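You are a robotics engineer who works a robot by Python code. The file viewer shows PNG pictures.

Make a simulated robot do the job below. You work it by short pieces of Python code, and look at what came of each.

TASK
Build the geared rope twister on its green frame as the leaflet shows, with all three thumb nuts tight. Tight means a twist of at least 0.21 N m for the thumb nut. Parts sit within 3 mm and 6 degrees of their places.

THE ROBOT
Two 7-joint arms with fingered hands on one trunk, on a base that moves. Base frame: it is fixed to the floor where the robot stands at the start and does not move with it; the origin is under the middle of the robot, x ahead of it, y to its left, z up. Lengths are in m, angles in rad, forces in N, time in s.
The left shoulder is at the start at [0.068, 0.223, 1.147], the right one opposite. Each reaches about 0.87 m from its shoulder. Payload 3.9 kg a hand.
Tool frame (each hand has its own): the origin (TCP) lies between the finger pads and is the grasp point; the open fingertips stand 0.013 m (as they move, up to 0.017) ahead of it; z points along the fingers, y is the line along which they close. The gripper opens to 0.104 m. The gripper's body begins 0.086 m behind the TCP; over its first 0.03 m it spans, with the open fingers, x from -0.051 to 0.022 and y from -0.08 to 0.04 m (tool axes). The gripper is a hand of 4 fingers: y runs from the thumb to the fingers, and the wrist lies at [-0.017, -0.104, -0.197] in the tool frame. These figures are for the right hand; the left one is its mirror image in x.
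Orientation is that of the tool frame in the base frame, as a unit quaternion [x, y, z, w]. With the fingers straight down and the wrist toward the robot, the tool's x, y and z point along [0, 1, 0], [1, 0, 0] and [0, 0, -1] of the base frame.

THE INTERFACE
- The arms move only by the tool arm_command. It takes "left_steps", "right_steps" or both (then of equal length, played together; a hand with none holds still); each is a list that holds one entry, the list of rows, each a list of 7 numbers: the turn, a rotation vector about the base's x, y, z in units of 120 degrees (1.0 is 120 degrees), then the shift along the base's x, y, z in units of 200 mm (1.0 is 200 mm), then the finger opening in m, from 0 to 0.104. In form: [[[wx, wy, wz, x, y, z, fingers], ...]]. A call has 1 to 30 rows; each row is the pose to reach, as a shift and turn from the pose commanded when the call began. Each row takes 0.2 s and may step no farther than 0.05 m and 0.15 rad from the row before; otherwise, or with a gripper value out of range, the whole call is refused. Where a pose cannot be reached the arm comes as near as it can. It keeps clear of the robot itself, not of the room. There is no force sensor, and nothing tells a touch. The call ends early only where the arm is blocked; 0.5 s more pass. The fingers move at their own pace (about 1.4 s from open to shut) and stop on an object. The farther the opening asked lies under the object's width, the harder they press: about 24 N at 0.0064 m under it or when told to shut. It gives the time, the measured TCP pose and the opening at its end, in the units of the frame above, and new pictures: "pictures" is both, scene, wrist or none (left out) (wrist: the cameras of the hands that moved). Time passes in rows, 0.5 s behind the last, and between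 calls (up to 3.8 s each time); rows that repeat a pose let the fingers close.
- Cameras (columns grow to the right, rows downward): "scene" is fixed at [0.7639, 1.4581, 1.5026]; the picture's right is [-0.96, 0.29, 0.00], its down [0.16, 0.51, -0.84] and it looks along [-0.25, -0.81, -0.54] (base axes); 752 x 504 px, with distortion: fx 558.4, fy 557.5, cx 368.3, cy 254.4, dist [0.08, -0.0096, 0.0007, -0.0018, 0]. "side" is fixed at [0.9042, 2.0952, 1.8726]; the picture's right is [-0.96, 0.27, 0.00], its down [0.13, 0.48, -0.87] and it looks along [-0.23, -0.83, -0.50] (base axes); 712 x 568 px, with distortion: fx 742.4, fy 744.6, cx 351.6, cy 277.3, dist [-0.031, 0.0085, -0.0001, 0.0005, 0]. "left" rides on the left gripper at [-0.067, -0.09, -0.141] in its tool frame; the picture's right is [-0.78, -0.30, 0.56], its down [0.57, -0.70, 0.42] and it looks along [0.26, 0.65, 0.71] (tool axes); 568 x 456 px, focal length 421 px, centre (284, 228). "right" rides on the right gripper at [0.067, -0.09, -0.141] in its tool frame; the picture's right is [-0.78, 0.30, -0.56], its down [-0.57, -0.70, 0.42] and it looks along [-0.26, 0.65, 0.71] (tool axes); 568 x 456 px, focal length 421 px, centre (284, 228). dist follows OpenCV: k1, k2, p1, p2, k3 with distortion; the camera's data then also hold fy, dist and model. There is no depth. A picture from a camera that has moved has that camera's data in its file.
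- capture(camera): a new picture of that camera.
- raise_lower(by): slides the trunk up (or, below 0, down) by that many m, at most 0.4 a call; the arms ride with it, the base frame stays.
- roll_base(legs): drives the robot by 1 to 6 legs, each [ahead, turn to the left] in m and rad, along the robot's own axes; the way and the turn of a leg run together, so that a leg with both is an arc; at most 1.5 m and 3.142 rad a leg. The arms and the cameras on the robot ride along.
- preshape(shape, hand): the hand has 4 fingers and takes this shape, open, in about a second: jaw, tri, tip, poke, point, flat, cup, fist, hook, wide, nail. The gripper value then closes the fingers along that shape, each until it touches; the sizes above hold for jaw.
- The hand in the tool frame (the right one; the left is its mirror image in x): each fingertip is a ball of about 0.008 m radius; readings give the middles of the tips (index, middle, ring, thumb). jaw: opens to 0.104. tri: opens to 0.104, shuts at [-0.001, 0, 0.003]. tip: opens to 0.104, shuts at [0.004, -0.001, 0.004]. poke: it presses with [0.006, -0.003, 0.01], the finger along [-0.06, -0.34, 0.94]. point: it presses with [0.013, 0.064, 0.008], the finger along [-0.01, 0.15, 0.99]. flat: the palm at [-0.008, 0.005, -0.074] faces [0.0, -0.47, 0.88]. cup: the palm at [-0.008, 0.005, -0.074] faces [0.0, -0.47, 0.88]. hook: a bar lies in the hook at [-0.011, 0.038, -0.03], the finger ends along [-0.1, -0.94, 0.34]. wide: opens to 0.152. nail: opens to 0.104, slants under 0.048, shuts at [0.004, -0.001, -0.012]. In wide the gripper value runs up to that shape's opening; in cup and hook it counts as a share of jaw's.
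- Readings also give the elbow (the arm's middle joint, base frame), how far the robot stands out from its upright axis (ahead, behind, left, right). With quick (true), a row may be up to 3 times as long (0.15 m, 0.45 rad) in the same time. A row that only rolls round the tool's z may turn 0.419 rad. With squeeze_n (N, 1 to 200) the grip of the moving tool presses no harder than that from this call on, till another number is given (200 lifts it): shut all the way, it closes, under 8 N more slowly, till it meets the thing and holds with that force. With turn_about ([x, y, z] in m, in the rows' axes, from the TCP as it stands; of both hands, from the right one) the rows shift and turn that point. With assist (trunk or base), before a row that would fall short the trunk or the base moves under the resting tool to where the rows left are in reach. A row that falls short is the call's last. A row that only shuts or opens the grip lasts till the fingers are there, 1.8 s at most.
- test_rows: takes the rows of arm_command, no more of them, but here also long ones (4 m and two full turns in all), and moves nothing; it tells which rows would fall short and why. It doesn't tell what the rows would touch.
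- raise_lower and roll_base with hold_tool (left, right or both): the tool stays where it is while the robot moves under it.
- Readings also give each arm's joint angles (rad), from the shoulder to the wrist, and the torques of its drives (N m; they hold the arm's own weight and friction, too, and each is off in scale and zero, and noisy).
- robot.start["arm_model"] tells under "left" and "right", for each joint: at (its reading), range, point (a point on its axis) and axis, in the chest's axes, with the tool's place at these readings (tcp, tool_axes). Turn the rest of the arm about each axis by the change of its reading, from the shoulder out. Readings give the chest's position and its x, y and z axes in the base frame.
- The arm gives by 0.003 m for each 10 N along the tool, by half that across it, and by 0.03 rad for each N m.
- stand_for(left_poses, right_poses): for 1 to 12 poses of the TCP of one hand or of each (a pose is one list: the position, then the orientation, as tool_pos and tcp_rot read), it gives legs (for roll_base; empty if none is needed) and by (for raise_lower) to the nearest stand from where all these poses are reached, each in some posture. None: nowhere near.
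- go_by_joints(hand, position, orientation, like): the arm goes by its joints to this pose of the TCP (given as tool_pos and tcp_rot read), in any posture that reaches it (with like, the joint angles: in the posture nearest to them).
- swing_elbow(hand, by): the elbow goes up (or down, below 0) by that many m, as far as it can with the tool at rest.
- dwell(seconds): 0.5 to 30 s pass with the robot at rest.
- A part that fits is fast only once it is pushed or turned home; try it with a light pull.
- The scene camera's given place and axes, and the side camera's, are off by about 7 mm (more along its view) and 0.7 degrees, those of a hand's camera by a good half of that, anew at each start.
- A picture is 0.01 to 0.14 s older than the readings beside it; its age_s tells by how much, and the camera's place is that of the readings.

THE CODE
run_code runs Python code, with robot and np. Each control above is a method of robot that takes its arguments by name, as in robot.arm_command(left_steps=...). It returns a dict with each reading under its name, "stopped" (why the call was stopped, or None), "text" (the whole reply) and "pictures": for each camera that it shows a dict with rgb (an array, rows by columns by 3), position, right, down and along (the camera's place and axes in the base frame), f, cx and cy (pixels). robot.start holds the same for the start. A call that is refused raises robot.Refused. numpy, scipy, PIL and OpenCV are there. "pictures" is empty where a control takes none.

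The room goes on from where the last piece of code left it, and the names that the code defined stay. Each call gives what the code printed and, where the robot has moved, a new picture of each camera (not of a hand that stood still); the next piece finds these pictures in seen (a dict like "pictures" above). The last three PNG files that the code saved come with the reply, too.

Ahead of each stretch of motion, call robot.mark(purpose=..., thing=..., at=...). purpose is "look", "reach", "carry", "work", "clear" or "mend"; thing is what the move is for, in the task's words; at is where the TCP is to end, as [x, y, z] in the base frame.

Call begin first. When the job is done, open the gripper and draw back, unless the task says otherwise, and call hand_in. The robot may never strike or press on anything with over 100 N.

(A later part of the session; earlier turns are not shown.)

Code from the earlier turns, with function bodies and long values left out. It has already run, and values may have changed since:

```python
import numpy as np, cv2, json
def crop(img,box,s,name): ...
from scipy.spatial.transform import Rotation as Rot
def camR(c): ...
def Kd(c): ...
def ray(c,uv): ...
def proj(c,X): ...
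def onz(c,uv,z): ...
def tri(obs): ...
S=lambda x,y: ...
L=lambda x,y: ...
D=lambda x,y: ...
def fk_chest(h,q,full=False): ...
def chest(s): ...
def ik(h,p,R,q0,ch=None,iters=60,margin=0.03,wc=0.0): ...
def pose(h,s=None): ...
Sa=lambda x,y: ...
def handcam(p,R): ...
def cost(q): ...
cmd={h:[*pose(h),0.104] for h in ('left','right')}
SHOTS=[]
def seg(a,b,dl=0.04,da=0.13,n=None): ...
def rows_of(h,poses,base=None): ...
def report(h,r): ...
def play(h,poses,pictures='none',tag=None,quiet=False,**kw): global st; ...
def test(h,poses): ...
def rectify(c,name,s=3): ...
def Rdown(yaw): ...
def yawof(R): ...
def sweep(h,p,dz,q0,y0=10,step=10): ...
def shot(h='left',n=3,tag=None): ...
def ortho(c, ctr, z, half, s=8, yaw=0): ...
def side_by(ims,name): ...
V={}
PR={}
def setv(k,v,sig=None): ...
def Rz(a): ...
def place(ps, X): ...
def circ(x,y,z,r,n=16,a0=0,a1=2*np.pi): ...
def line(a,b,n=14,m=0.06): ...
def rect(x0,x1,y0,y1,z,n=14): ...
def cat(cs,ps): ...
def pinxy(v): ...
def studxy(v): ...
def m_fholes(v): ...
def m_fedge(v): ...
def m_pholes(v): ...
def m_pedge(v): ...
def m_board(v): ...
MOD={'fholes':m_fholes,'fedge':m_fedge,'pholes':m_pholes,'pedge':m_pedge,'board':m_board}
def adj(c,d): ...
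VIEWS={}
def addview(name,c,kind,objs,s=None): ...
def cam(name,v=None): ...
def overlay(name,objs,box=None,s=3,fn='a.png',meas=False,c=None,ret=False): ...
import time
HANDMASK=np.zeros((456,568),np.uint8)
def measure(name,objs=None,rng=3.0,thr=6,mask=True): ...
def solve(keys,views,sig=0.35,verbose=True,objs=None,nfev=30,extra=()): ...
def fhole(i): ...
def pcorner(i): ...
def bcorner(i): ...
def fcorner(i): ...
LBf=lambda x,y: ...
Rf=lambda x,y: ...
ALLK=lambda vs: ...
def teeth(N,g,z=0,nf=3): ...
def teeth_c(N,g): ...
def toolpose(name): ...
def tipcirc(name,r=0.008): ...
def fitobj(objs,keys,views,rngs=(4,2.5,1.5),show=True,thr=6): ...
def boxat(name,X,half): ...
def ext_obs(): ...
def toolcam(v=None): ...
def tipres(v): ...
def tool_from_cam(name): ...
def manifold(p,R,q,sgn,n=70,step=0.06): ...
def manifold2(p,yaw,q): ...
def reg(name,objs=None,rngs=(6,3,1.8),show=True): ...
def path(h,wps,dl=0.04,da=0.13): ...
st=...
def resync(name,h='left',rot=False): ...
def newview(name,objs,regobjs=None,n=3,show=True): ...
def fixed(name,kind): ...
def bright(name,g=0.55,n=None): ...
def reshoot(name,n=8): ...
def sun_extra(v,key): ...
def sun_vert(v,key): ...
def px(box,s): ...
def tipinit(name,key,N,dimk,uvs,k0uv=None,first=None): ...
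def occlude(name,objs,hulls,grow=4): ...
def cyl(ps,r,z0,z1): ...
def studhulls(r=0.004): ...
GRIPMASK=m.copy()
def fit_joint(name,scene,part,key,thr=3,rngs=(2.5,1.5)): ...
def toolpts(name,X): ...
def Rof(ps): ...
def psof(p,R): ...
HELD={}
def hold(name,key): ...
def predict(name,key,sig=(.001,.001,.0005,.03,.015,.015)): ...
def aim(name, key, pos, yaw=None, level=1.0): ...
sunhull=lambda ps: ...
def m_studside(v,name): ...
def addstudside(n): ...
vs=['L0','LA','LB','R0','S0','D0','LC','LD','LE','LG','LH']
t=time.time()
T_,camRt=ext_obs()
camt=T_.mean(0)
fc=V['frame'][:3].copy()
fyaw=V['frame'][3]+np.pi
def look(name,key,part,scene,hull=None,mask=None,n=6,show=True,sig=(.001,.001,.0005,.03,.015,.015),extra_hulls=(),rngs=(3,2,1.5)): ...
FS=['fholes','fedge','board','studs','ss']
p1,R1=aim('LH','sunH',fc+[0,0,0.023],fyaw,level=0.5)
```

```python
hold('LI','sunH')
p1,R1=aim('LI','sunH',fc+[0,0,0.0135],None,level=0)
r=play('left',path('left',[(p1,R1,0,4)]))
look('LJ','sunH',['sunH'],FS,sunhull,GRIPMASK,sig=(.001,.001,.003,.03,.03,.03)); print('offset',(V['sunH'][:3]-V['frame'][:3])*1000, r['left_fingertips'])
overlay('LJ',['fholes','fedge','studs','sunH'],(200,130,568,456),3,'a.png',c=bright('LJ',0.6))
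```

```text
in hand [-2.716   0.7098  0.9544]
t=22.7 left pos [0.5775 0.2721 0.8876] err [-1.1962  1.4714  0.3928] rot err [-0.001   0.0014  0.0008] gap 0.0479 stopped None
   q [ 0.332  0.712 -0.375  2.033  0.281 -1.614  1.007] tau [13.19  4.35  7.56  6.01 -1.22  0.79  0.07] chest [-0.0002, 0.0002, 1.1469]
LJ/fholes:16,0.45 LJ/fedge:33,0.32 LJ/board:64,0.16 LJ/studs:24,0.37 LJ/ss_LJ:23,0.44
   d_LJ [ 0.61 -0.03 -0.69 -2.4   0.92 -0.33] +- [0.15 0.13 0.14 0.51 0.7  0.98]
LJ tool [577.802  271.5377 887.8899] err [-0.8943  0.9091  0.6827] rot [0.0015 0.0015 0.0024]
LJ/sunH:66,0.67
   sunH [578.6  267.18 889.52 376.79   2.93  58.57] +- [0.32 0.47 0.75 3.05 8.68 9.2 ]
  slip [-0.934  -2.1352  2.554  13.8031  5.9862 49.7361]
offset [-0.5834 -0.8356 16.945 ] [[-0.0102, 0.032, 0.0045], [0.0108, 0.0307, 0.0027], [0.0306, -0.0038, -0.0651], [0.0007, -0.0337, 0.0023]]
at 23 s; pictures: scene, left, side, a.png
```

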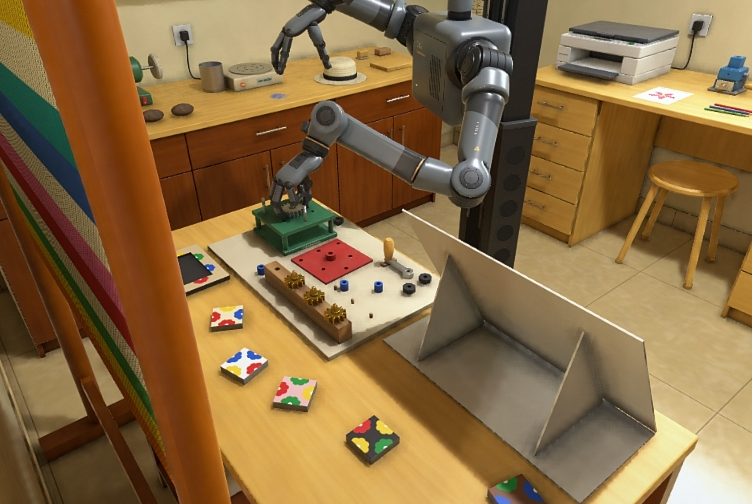

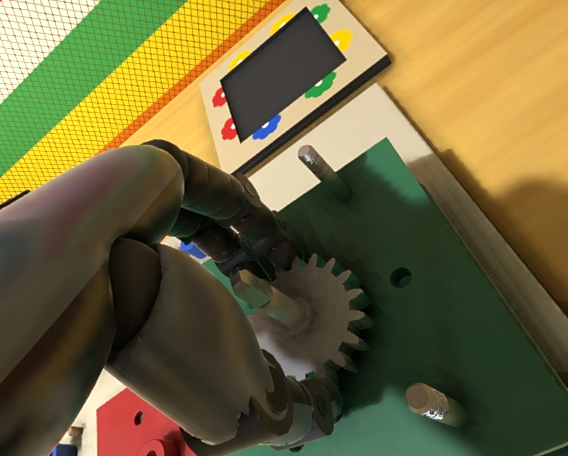

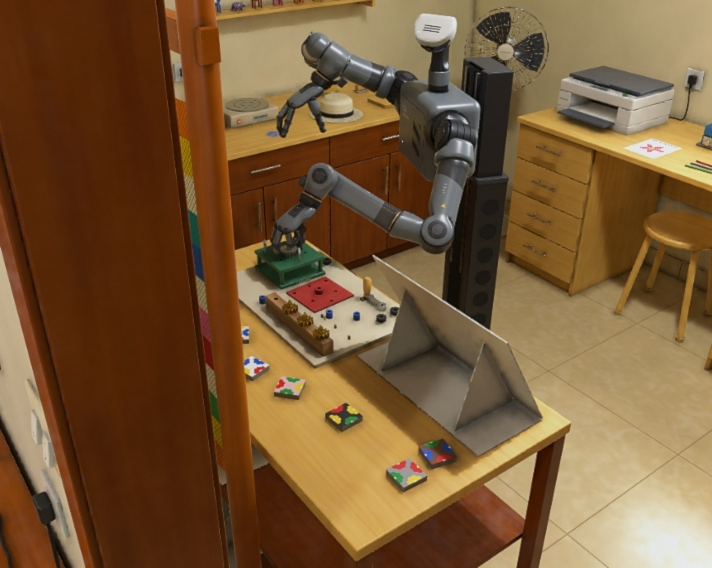

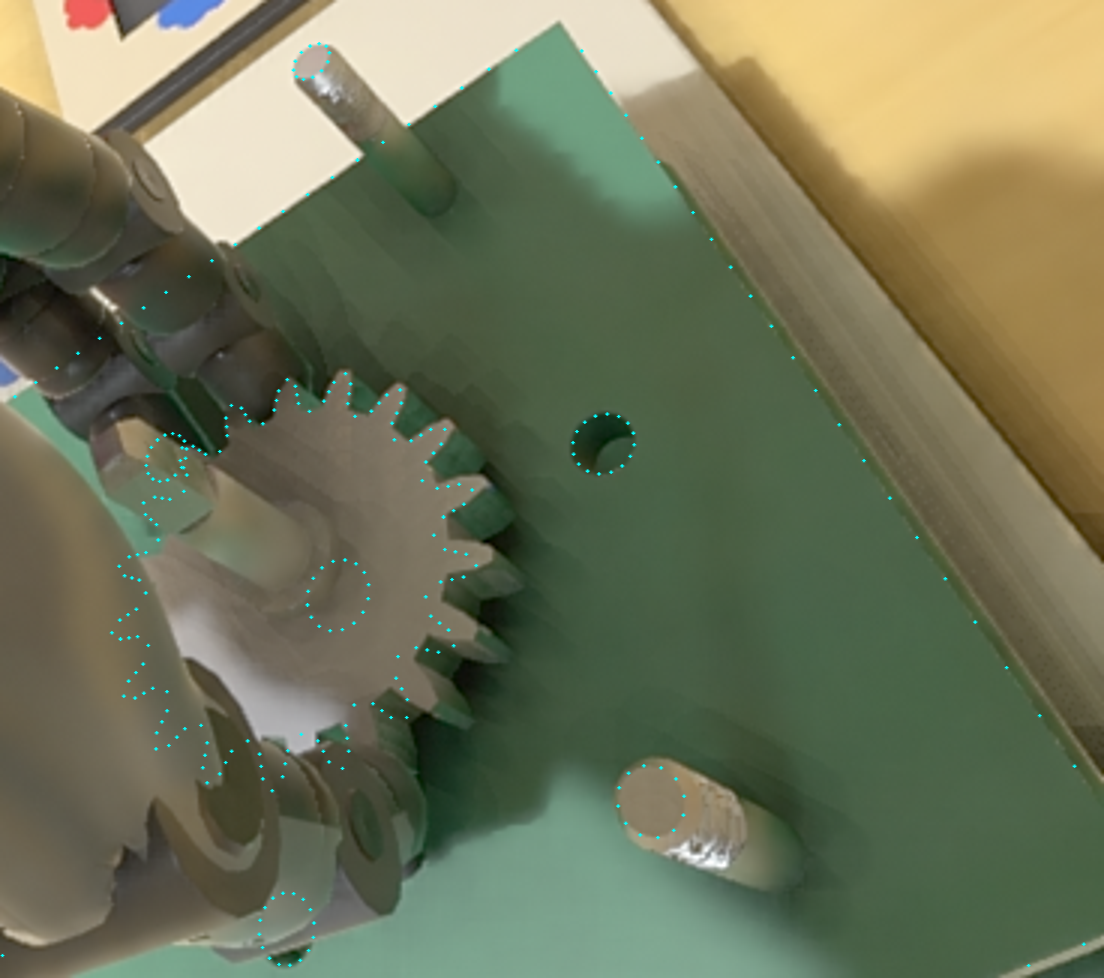

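```python
overlay('LJ',[],(210,230,390,410),7,'a.png',c=bright('LJ',0.55))
fixed('S3','S'); fixed('D3','D')
side_by([overlay(n,[],boxat(n,fc+[0,0,0.025],30),12,c=bright(n,0.7),ret=True) for n in ('S3','D3')],'b.png')
```

```text
at 23 s; pictures: a.png, b.png
```

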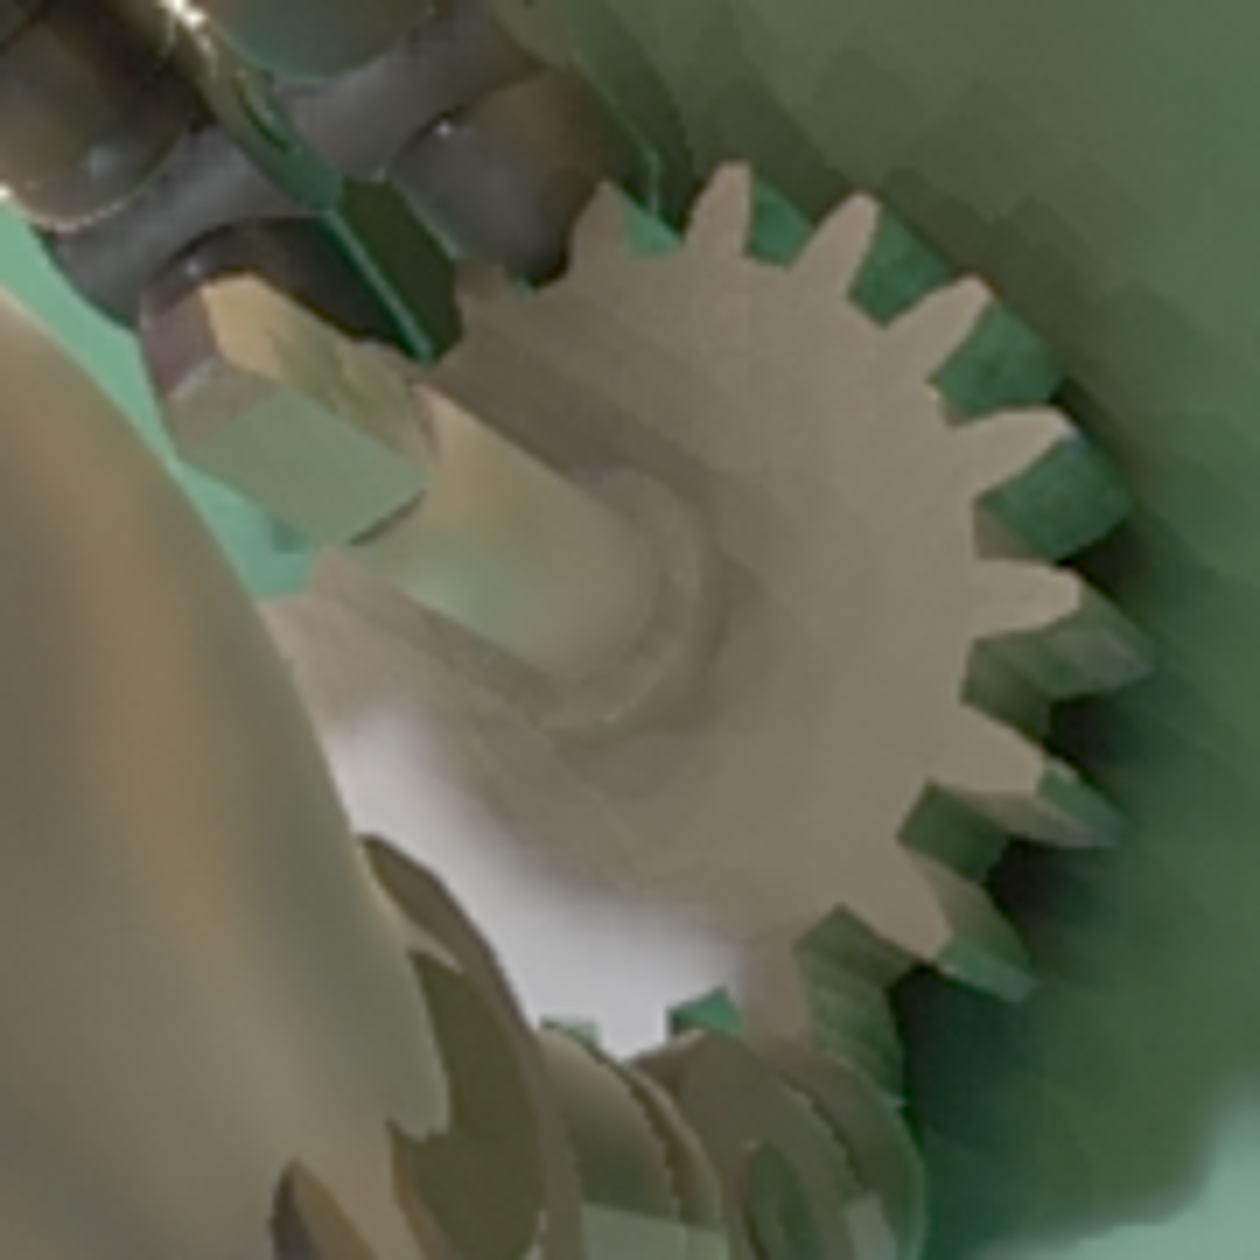

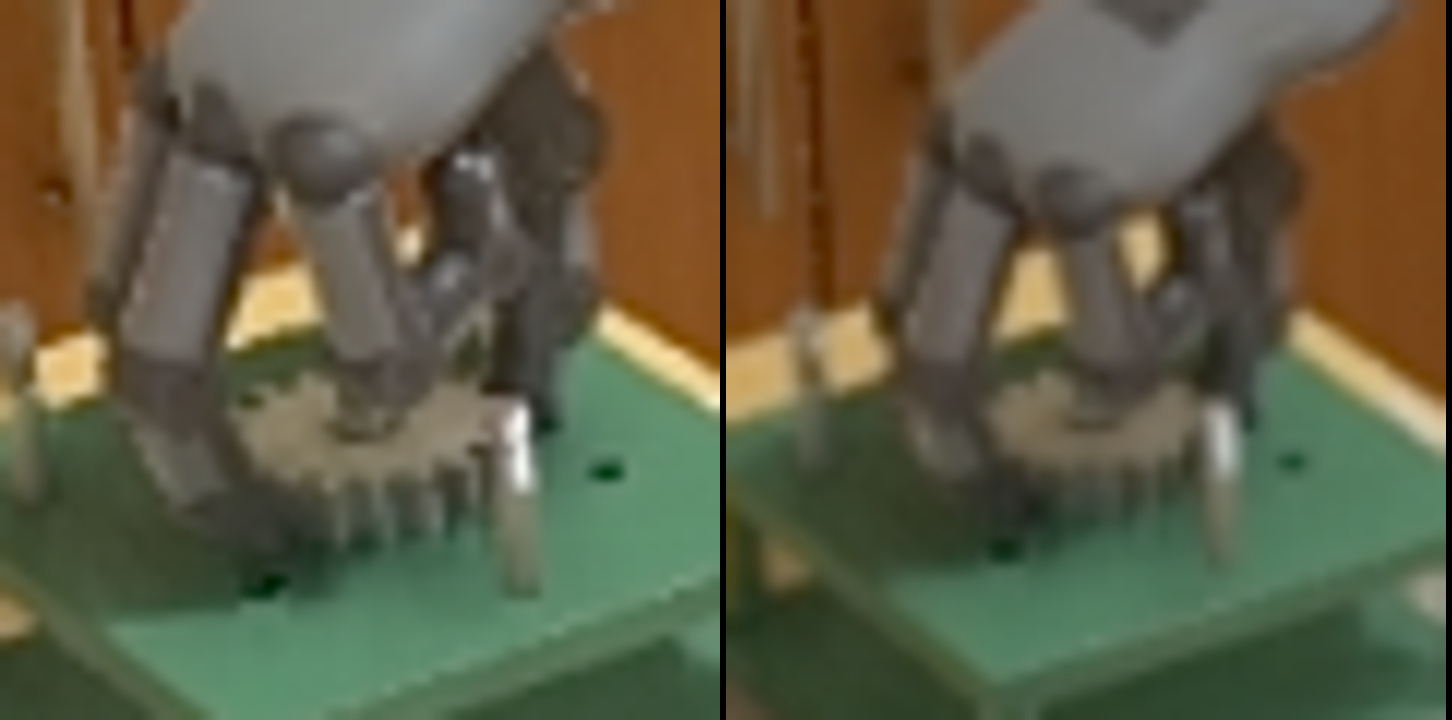

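```python
f=px((210,230),7)
PR['sunH']=(V['sunH'].copy(),np.array([.01,.01,.01,.3,.2,.2]))
uvs=[f(610,183),f(737,163),f(868,198),f(985,285),f(1062,420),f(1078,590),f(1045,777),f(942,948)]
tipinit('LJ','sunH',18,'sdim',uvs)
VIEWS['LJ']['pts']={}
fitobj(['sunH'],['sunH'],['LJ'],rngs=(2.5,2,1.5),thr=2)
print('offset',(V['sunH'][:3]-fc)*1000,'stub tip',(place(V['sunH'],[(0,0,-0.018),(0,0,-0.02)])-fc)*1000)
overlay('LJ',['sunH','sunHx','sunHb'],(210,230,390,410),7,'a.png',c=bright('LJ',0.55))
side_by([overlay(n,[MOD['sunH'](V)[0][6::8],'sunHb','sunHx','fholes'],boxat(n,fc+[0,0,0.025],30),12,c=bright(n,0.7),ret=True) for n in ('S3','D3')],'b.png')
```

```text
LJ/sunH_t:16,0.40
   sunH [579.85 266.76 886.03 424.06  15.54  11.19] +- [ 0.71  0.78  1.69  7.4  24.09 22.78]
LJ/sunH:91,0.28
   sunH [579.68 266.8  886.93 429.9   49.47  20.65] +- [0.21 0.29 0.51 2.3  6.15 6.95]
offset [ 0.4888 -1.2196 14.3591] stub tip [[ 0.1174 -0.3296 -3.6151]
 [ 0.0761 -0.2307 -5.6122]]
at 23 s; pictures: a.png, b.png
```

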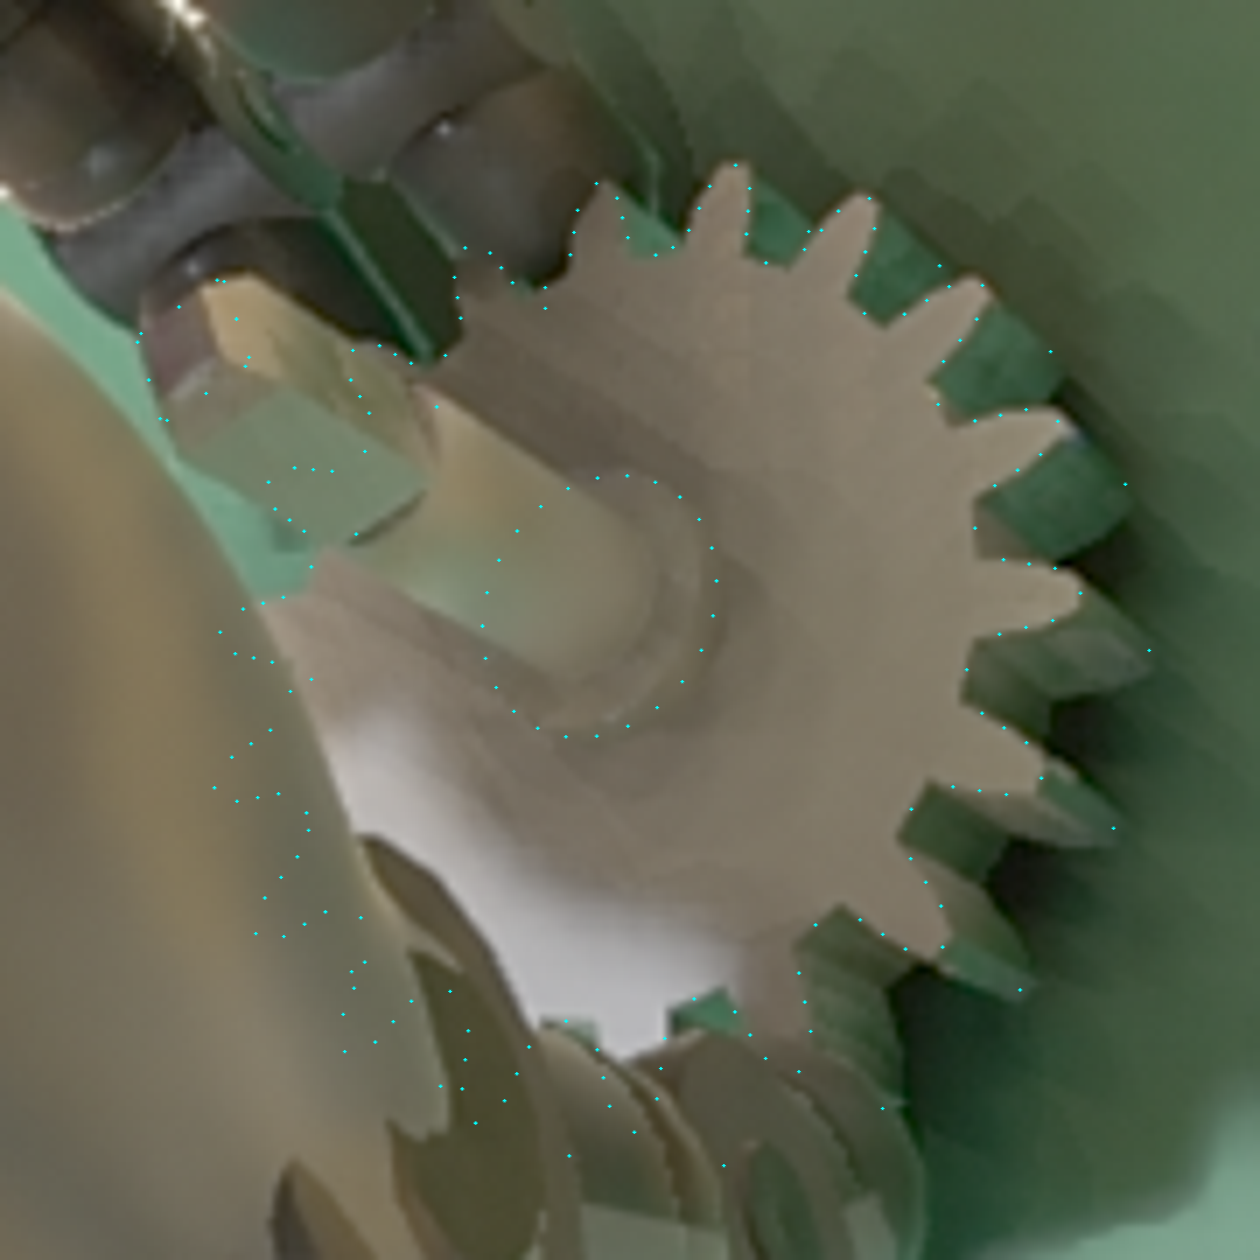

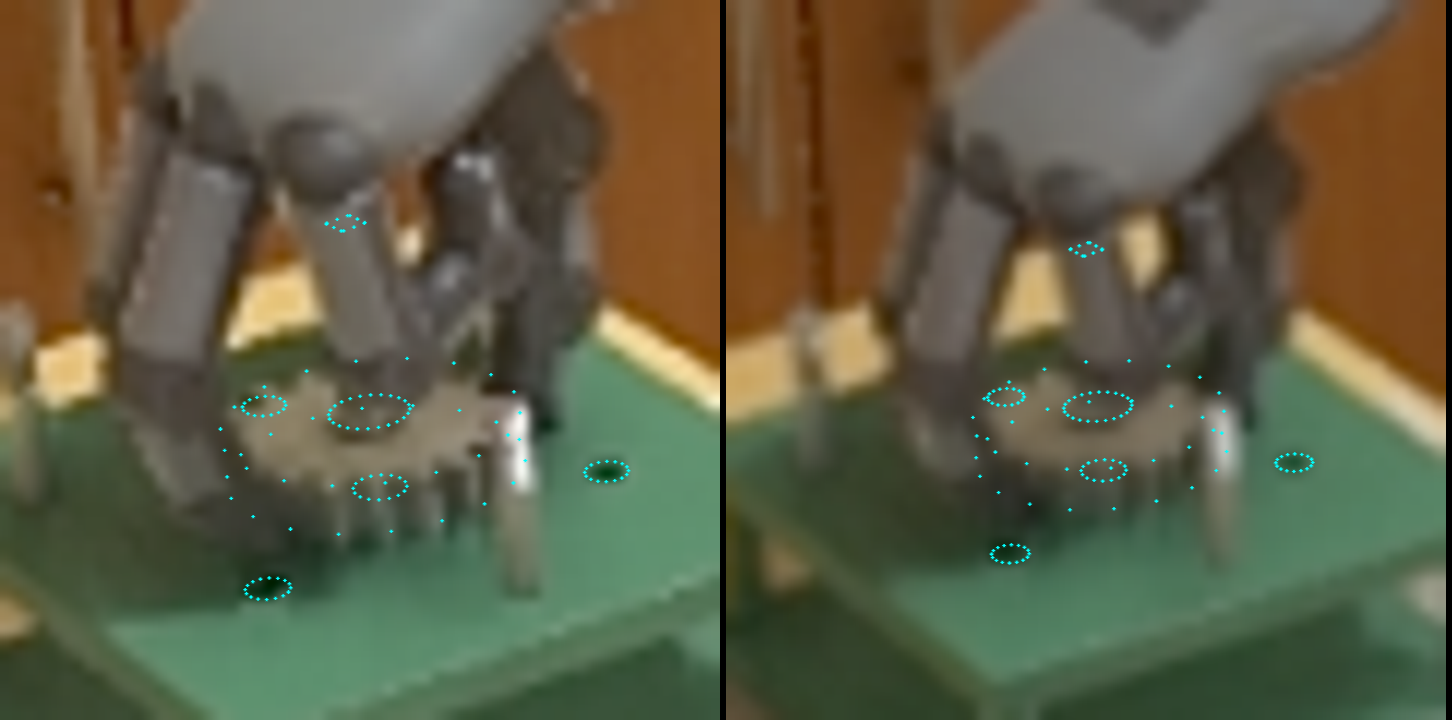

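```python
p0,R0,_=cmd['left']; p0=p0.copy()
robot.mark(purpose='clear',thing='big gear',at=[float(p0[0]),float(p0[1]),float(p0[2]+0.07)])
p0=p0+[0,-0.0012,-0.0005]
ps=[(p0,R0,0.0),(p0,R0,0.072)]+seg((p0,R0,0.072),(p0+[0,0,0.07],Rdown(18),0.072),n=3)
r=play('left',ps)
setv('sunF',[*(fc+[0,0,0.0125]),V['sunH'][3],0,0],[.001,.001,.003,.2,.03,.03])
MOD['sunF']=lambda v: cat(teeth_c(18,v['sdim']),v['sunF']); MOD['sunFx']=lambda v:sun_extra(v,'sunF')
look('LK',None,None,FS,extra_hulls=[sunhull(V['sunF'])])
def phase_scan(name,obj,key,N,step=1.0,rng=1.5):
    best=[];v0=V[key].copy()
    img=VIEWS[name]['img']; gx=cv2.Sobel(img,cv2.CV_32F,1,0,ksize=3); gy=cv2.Sobel(img,cv2.CV_32F,0,1,ksize=3); c=cam(name)
    for a in np.arange(-180/N,180/N,step):
        V[key]=v0.copy(); V[key][3]+=np.radians(a); X,T=MOD[obj](V); u=proj(c,X); t=proj(c,X+T*1e-4)-u; t/=np.linalg.norm(t,axis=1)[:,None]
        u=u.astype(np.float32); ok=VIEWS[name].get('mask',HANDMASK)[np.clip(u[:,1],0,455).astype(int),np.clip(u[:,0],0,567).astype(int)]==0
        G=cv2.remap(gx,u[None,:,0],u[None,:,1],1)[0]*-t[:,1:2]+cv2.remap(gy,u[None,:,0],u[None,:,1],1)[0]*t[:,0:1]
        best.append((np.sqrt(np.linalg.norm(G,axis=1))[ok].mean(),a))
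    a=max(best)[1]; V[key]=v0.copy(); V[key][3]+=np.radians(a); print('phase',a,round(max(best)[0],2),round(np.median([b[0] for b in best]),2))
phase_scan('LK','sunF','sunF',18); fitobj(['sunF'],['sunF'],['LK'],rngs=(2.5,2,1.5),thr=2)
print('offset',(V['sunF'][:3]-fc)*1000,np.degrees(V['sunF'][3:]))
overlay('LK',['fholes','fedge','studs','sunF','sunFx'],(200,130,568,456),3,'a.png',c=bright('LK',0.6))
```

```text
t=25.0 left pos [0.5772 0.2672 0.9569] err [-1.4962 -2.2286  0.1928] rot err [ 0.0009 -0.0056 -0.0004] gap 0.07 stopped None
   q [ 0.436  0.738 -0.29   2.093  0.415 -1.738  0.897] tau [13.19  5.24  7.33  4.17 -1.    0.45  0.  ] chest [-0.0004, -0.0002, 1.1468]
LK/fholes:31,0.22 LK/fedge:43,0.25 LK/board:55,0.12 LK/studs:23,0.08 LK/ss_LK:22,0.51
   d_LK [-0.12 -0.46  0.04 -0.59  1.6   0.89] +- [0.24 0.19 0.17 0.58 0.75 0.95]
LK tool [577.0927 268.2397 956.6281] err [-1.6035 -1.1889 -0.079 ] rot [ 0.0037 -0.0056  0.0001]
phase -3.0 17.72 9.73
LK/sunF:139,0.15
   sunF [579.58 267.61 886.27 377.35   2.14  -2.74] +- [0.15 0.22 0.49 2.13 5.89 5.87]
offset [ 0.39   -0.4122 13.6952] [21.6207  0.1225 -0.1571]
at 25 s; pictures: scene, left, side, a.png
```

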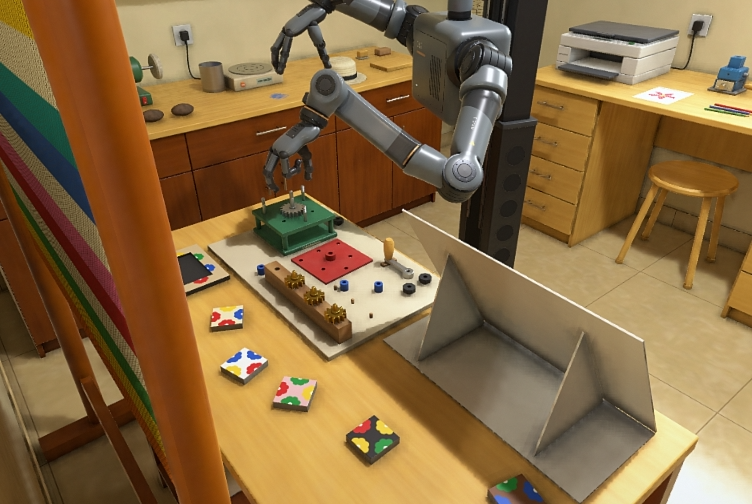

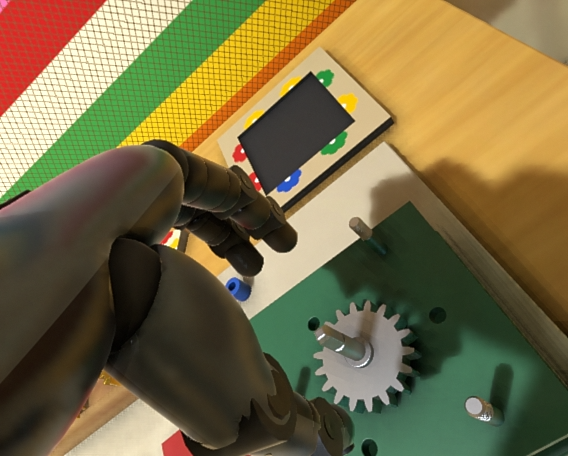

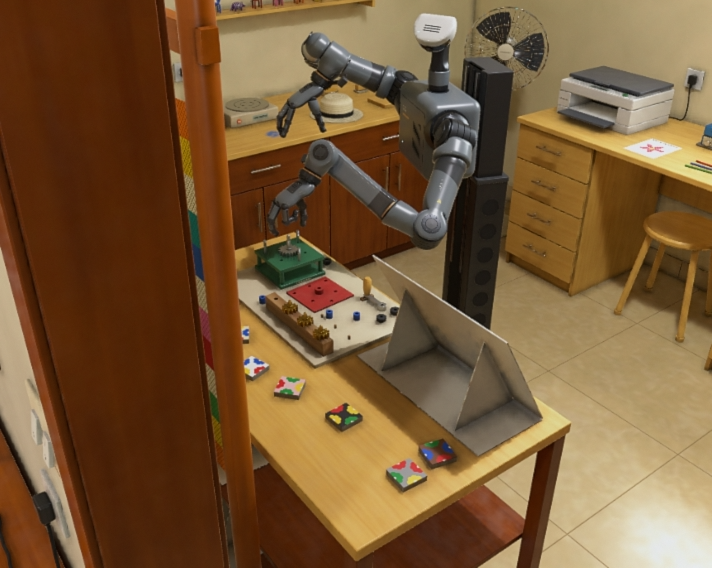

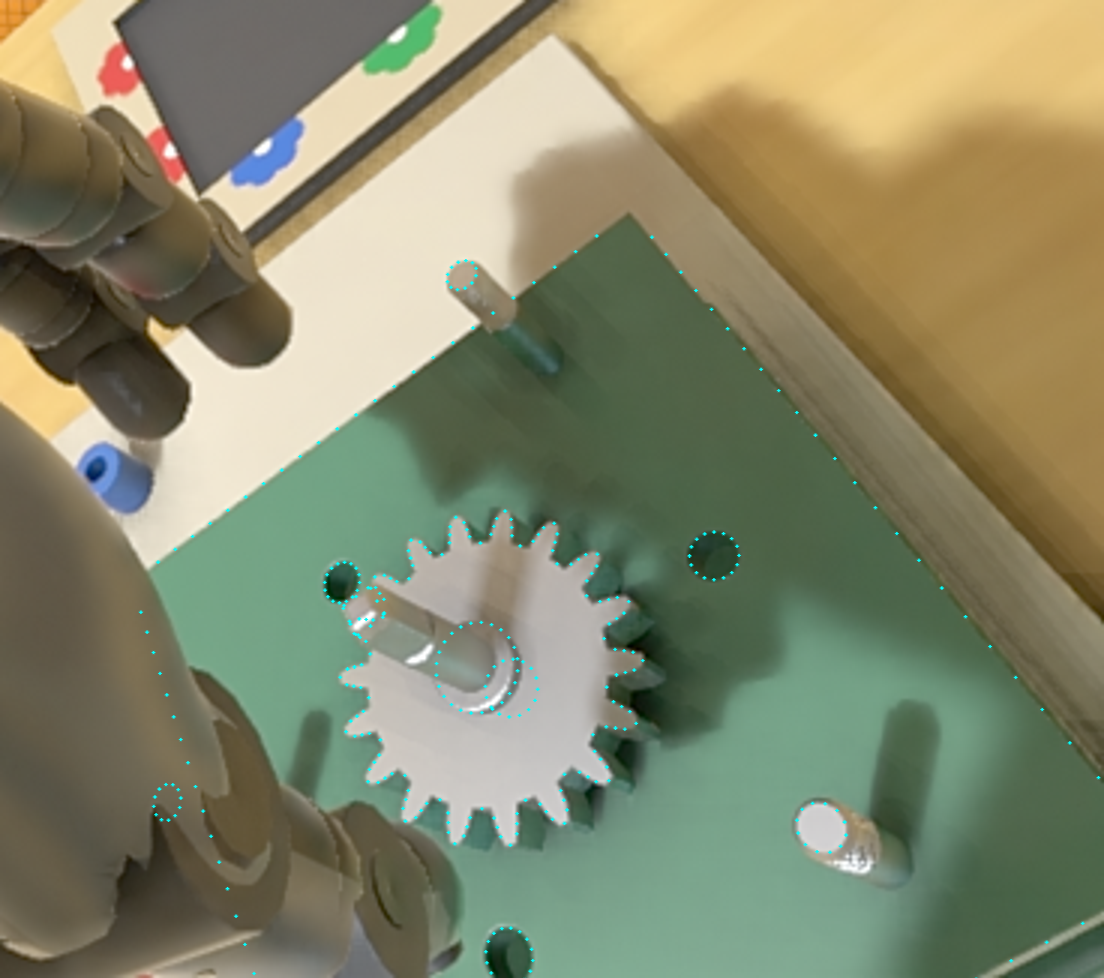

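```python
cmd['left'][0]=cmd['left'][0]+np.array([-0.0008,-0.0005,0])
zt=V['sun'][2]
f=px((0,0),1)
setv('gdim',[0.0206,0.0144,0.0010,0.0023])
for i,uv in enumerate([(296,622),(197,748),(99,872)]):
    X=onz(cam('L0'),L(*uv),zt); print(X); setv('pin%d'%i,[*X,np.radians(20)])
    MOD['pin%d'%i]=(lambda k:(lambda v: cat(teeth_c(12,v['gdim']),v[k])))('pin%d'%i)
pp=V['pin0'][:3].copy()
robot.mark(purpose='reach',thing='first pinion',at=[float(x) for x in pp])
ps=path('left',[(np.array([0.59,0.33,0.965]),Rdown(18),0.066),(pp+[-0.006,-0.02,0.075],Rdown(18),0.06),(pp+[0,0,0.045],Rdown(18),0.06,1)])
r=play('left',ps)
look('LL',None,None,['board'])
overlay('LL',['pin0','board'],(230,230,430,430),6,'a.png',c=bright('LL',0.7))
```

```text
[0.6241 0.5224 0.8605]
[0.5995 0.5875 0.8605]
[0.5754 0.6521 0.8605]
t=27.2 left pos [0.6227 0.5224 0.9051] err [-1.3686 -0.0388 -0.4005] rot err [ 0.0021 -0.004  -0.0004] gap 0.0605 stopped None
   q [ 0.363  0.911  0.01   1.524  0.679 -1.29   0.375] tau [12.85 10.36  7.82  5.33 -1.    0.76  0.05] chest [0.0001, 0.0001, 1.1455]
LL/board:17,0.22
   d_LL [ 0.46 -0.45 -0.46 -1.35 -2.11  0.57] +- [0.51 0.47 0.55 1.34 1.52 1.71]
LL tool [623.6539 522.4794 905.2824] err [-0.4147  0.0406 -0.2181] rot [ 0.0011 -0.0051 -0.0014]
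at 27 s; pictures: scene, left, side, a.png
```

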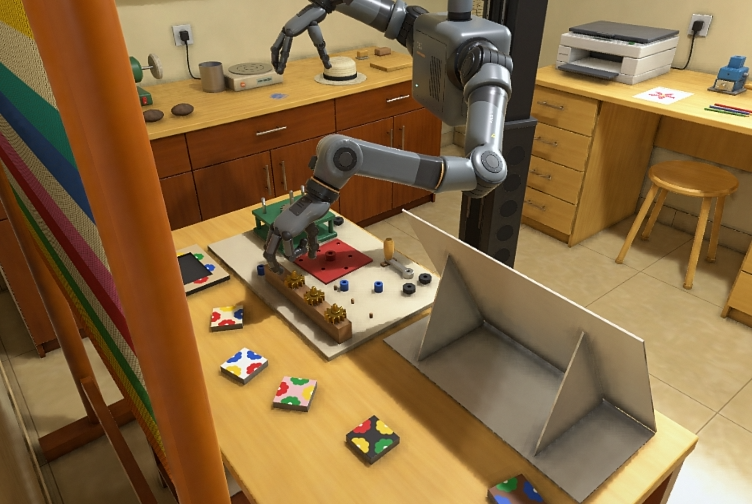

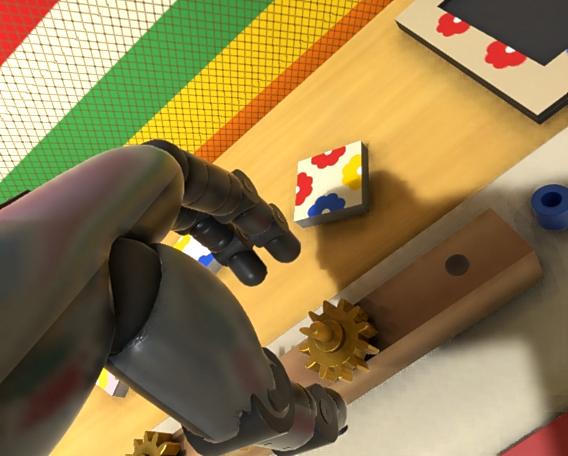

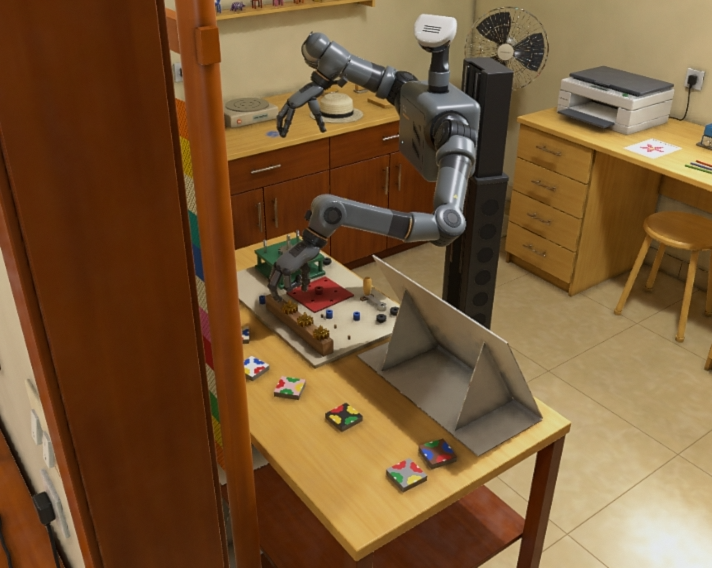

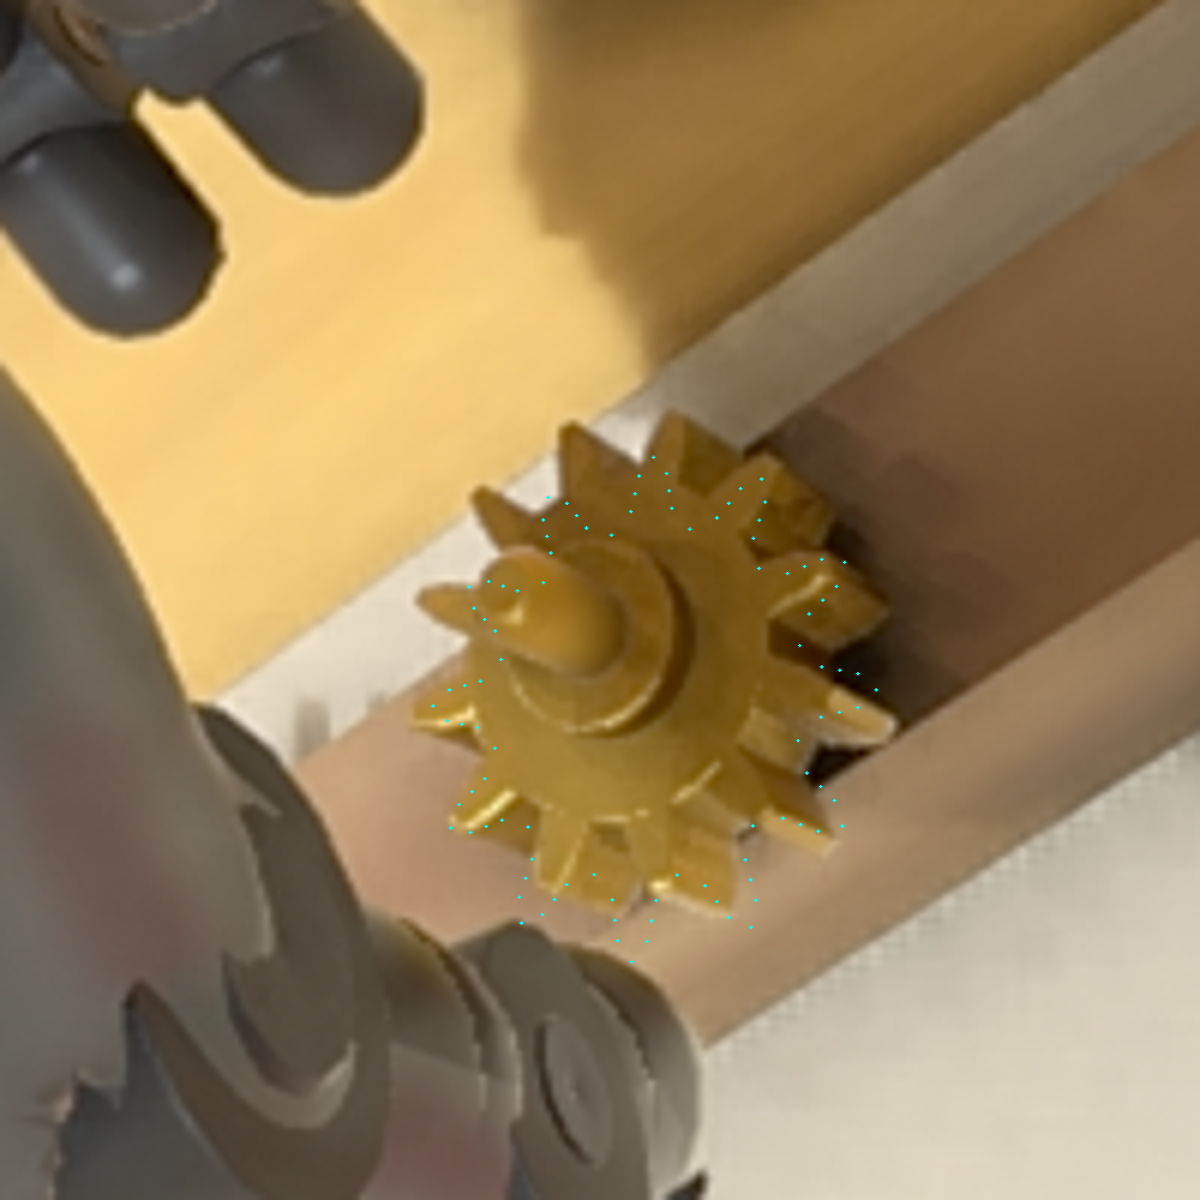

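```python
tc=[onz(cam('L0'),L(*uv),0.8135) for uv in [(171,492),(259,440),(288,510),(198,566)]]; print(tc)
tc2=[tri([(cam('L0'),L(*a)),(cam('LB'),LBf(*b))]) for a,b in [((259,440),(256,335)),((288,510),(258,513)),((198,566),(93,548))]]; print(tc2)
c_=np.mean(tc,0); d_=tc[1]-tc[2]; setv('tile',[c_[0],c_[1],0.8135,np.arctan2(d_[1],d_[0])]); setv('tdim',[0.029])
MOD['tile']=lambda v: cat(rect(-v['tdim'][0],v['tdim'][0],-v['tdim'][0],v['tdim'][0],0,10),v['tile'])
fitobj(['tile'],['tile','tdim'],['L0','LB','LC','LL'],rngs=(5,3,1.5))
fitobj(['tile','board'],['d_LL'],['LL'],rngs=(3,1.5))
f=px((230,230),6)
setv('pin0',V['pin0'],[.01,.01,.002,.3])
tipinit('LL','pin0',12,'gdim',[f(415,720),f(418,600),f(478,490),f(570,425),f(675,412),f(765,458),f(822,560),f(832,690),f(765,810),f(660,885),f(545,888),f(453,825)],f(430,720))
VIEWS['LL']['pts']={}; VIEWS['LL']['mask']=np.zeros((456,568),np.uint8)
fitobj(['pin0'],['pin0','gdim'],['LL','L0'],rngs=(2,1.5),thr=3)
ax=np.array([V['pin0'][:3]+[0,0,z] for z in np.arange(0,0.0201,0.002)])
overlay('LL',['pin0',ax,place(V['pin0'],circ(0,0,0.003,0.008,30)[0]),place(V['pin0'],circ(0,0,0.003,0.004,20)[0]),MOD['pin0'](V)[0][6::8]-[0,0,0.0105]],(280,280,400,400),10,'a.png',c=bright('LL',0.7))
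side_by([overlay(n,[ax,MOD['pin0'](V)[0][6::8]],boxat(n,V['pin0'][:3],18),20,ret=True) for n in ('S0','D0')],'b.png')
overlay('LL',['tile','board'],(230,0,568,300),3,'c.png')
```

```text
[array([0.8005, 0.5621, 0.8135]), array([0.7883, 0.5047, 0.8135]), array([0.7314, 0.5098, 0.8135]), array([0.7396, 0.5663, 0.8135])]
[(array([0.7921, 0.5056, 0.8112]), [0.0008, 0.0008]), (array([0.7311, 0.5105, 0.8152]), [0.0014, 0.0014]), (array([0.741 , 0.5673, 0.8145]), [0.0019, 0.0019])]
L0/tile:40,0.38 LB/tile:20,0.24 LC/tile:17,0.13 LL/tile:38,0.28
   tile [ 768.17  538.39  813.01 -145.82] +- [0.45 0.3  0.54 4.24]
   tdim [28.94] +- [0.09]
LL/board:17,0.20 LL/tile:38,0.18
   d_LL [ 0.48 -0.38 -0.5  -1.19 -2.36  0.86] +- [0.42 0.41 0.37 1.22 1.26 1.41]
LL/pin0_t:24,0.56
   pin0 [629.89 525.68 858.56 633.45] +- [0.33 0.46 0.9  5.29]
LL/pin0:95,0.38 L0/pin0:93,0.47
   pin0 [629.24 524.85 859.83 624.66] +- [0.13 0.15 0.3  2.58]
   gdim [20.52 14.48  1.16  2.57] +- [0.14 0.14 0.12 0.13]
at 27 s; pictures: a.png, b.png, c.png
```

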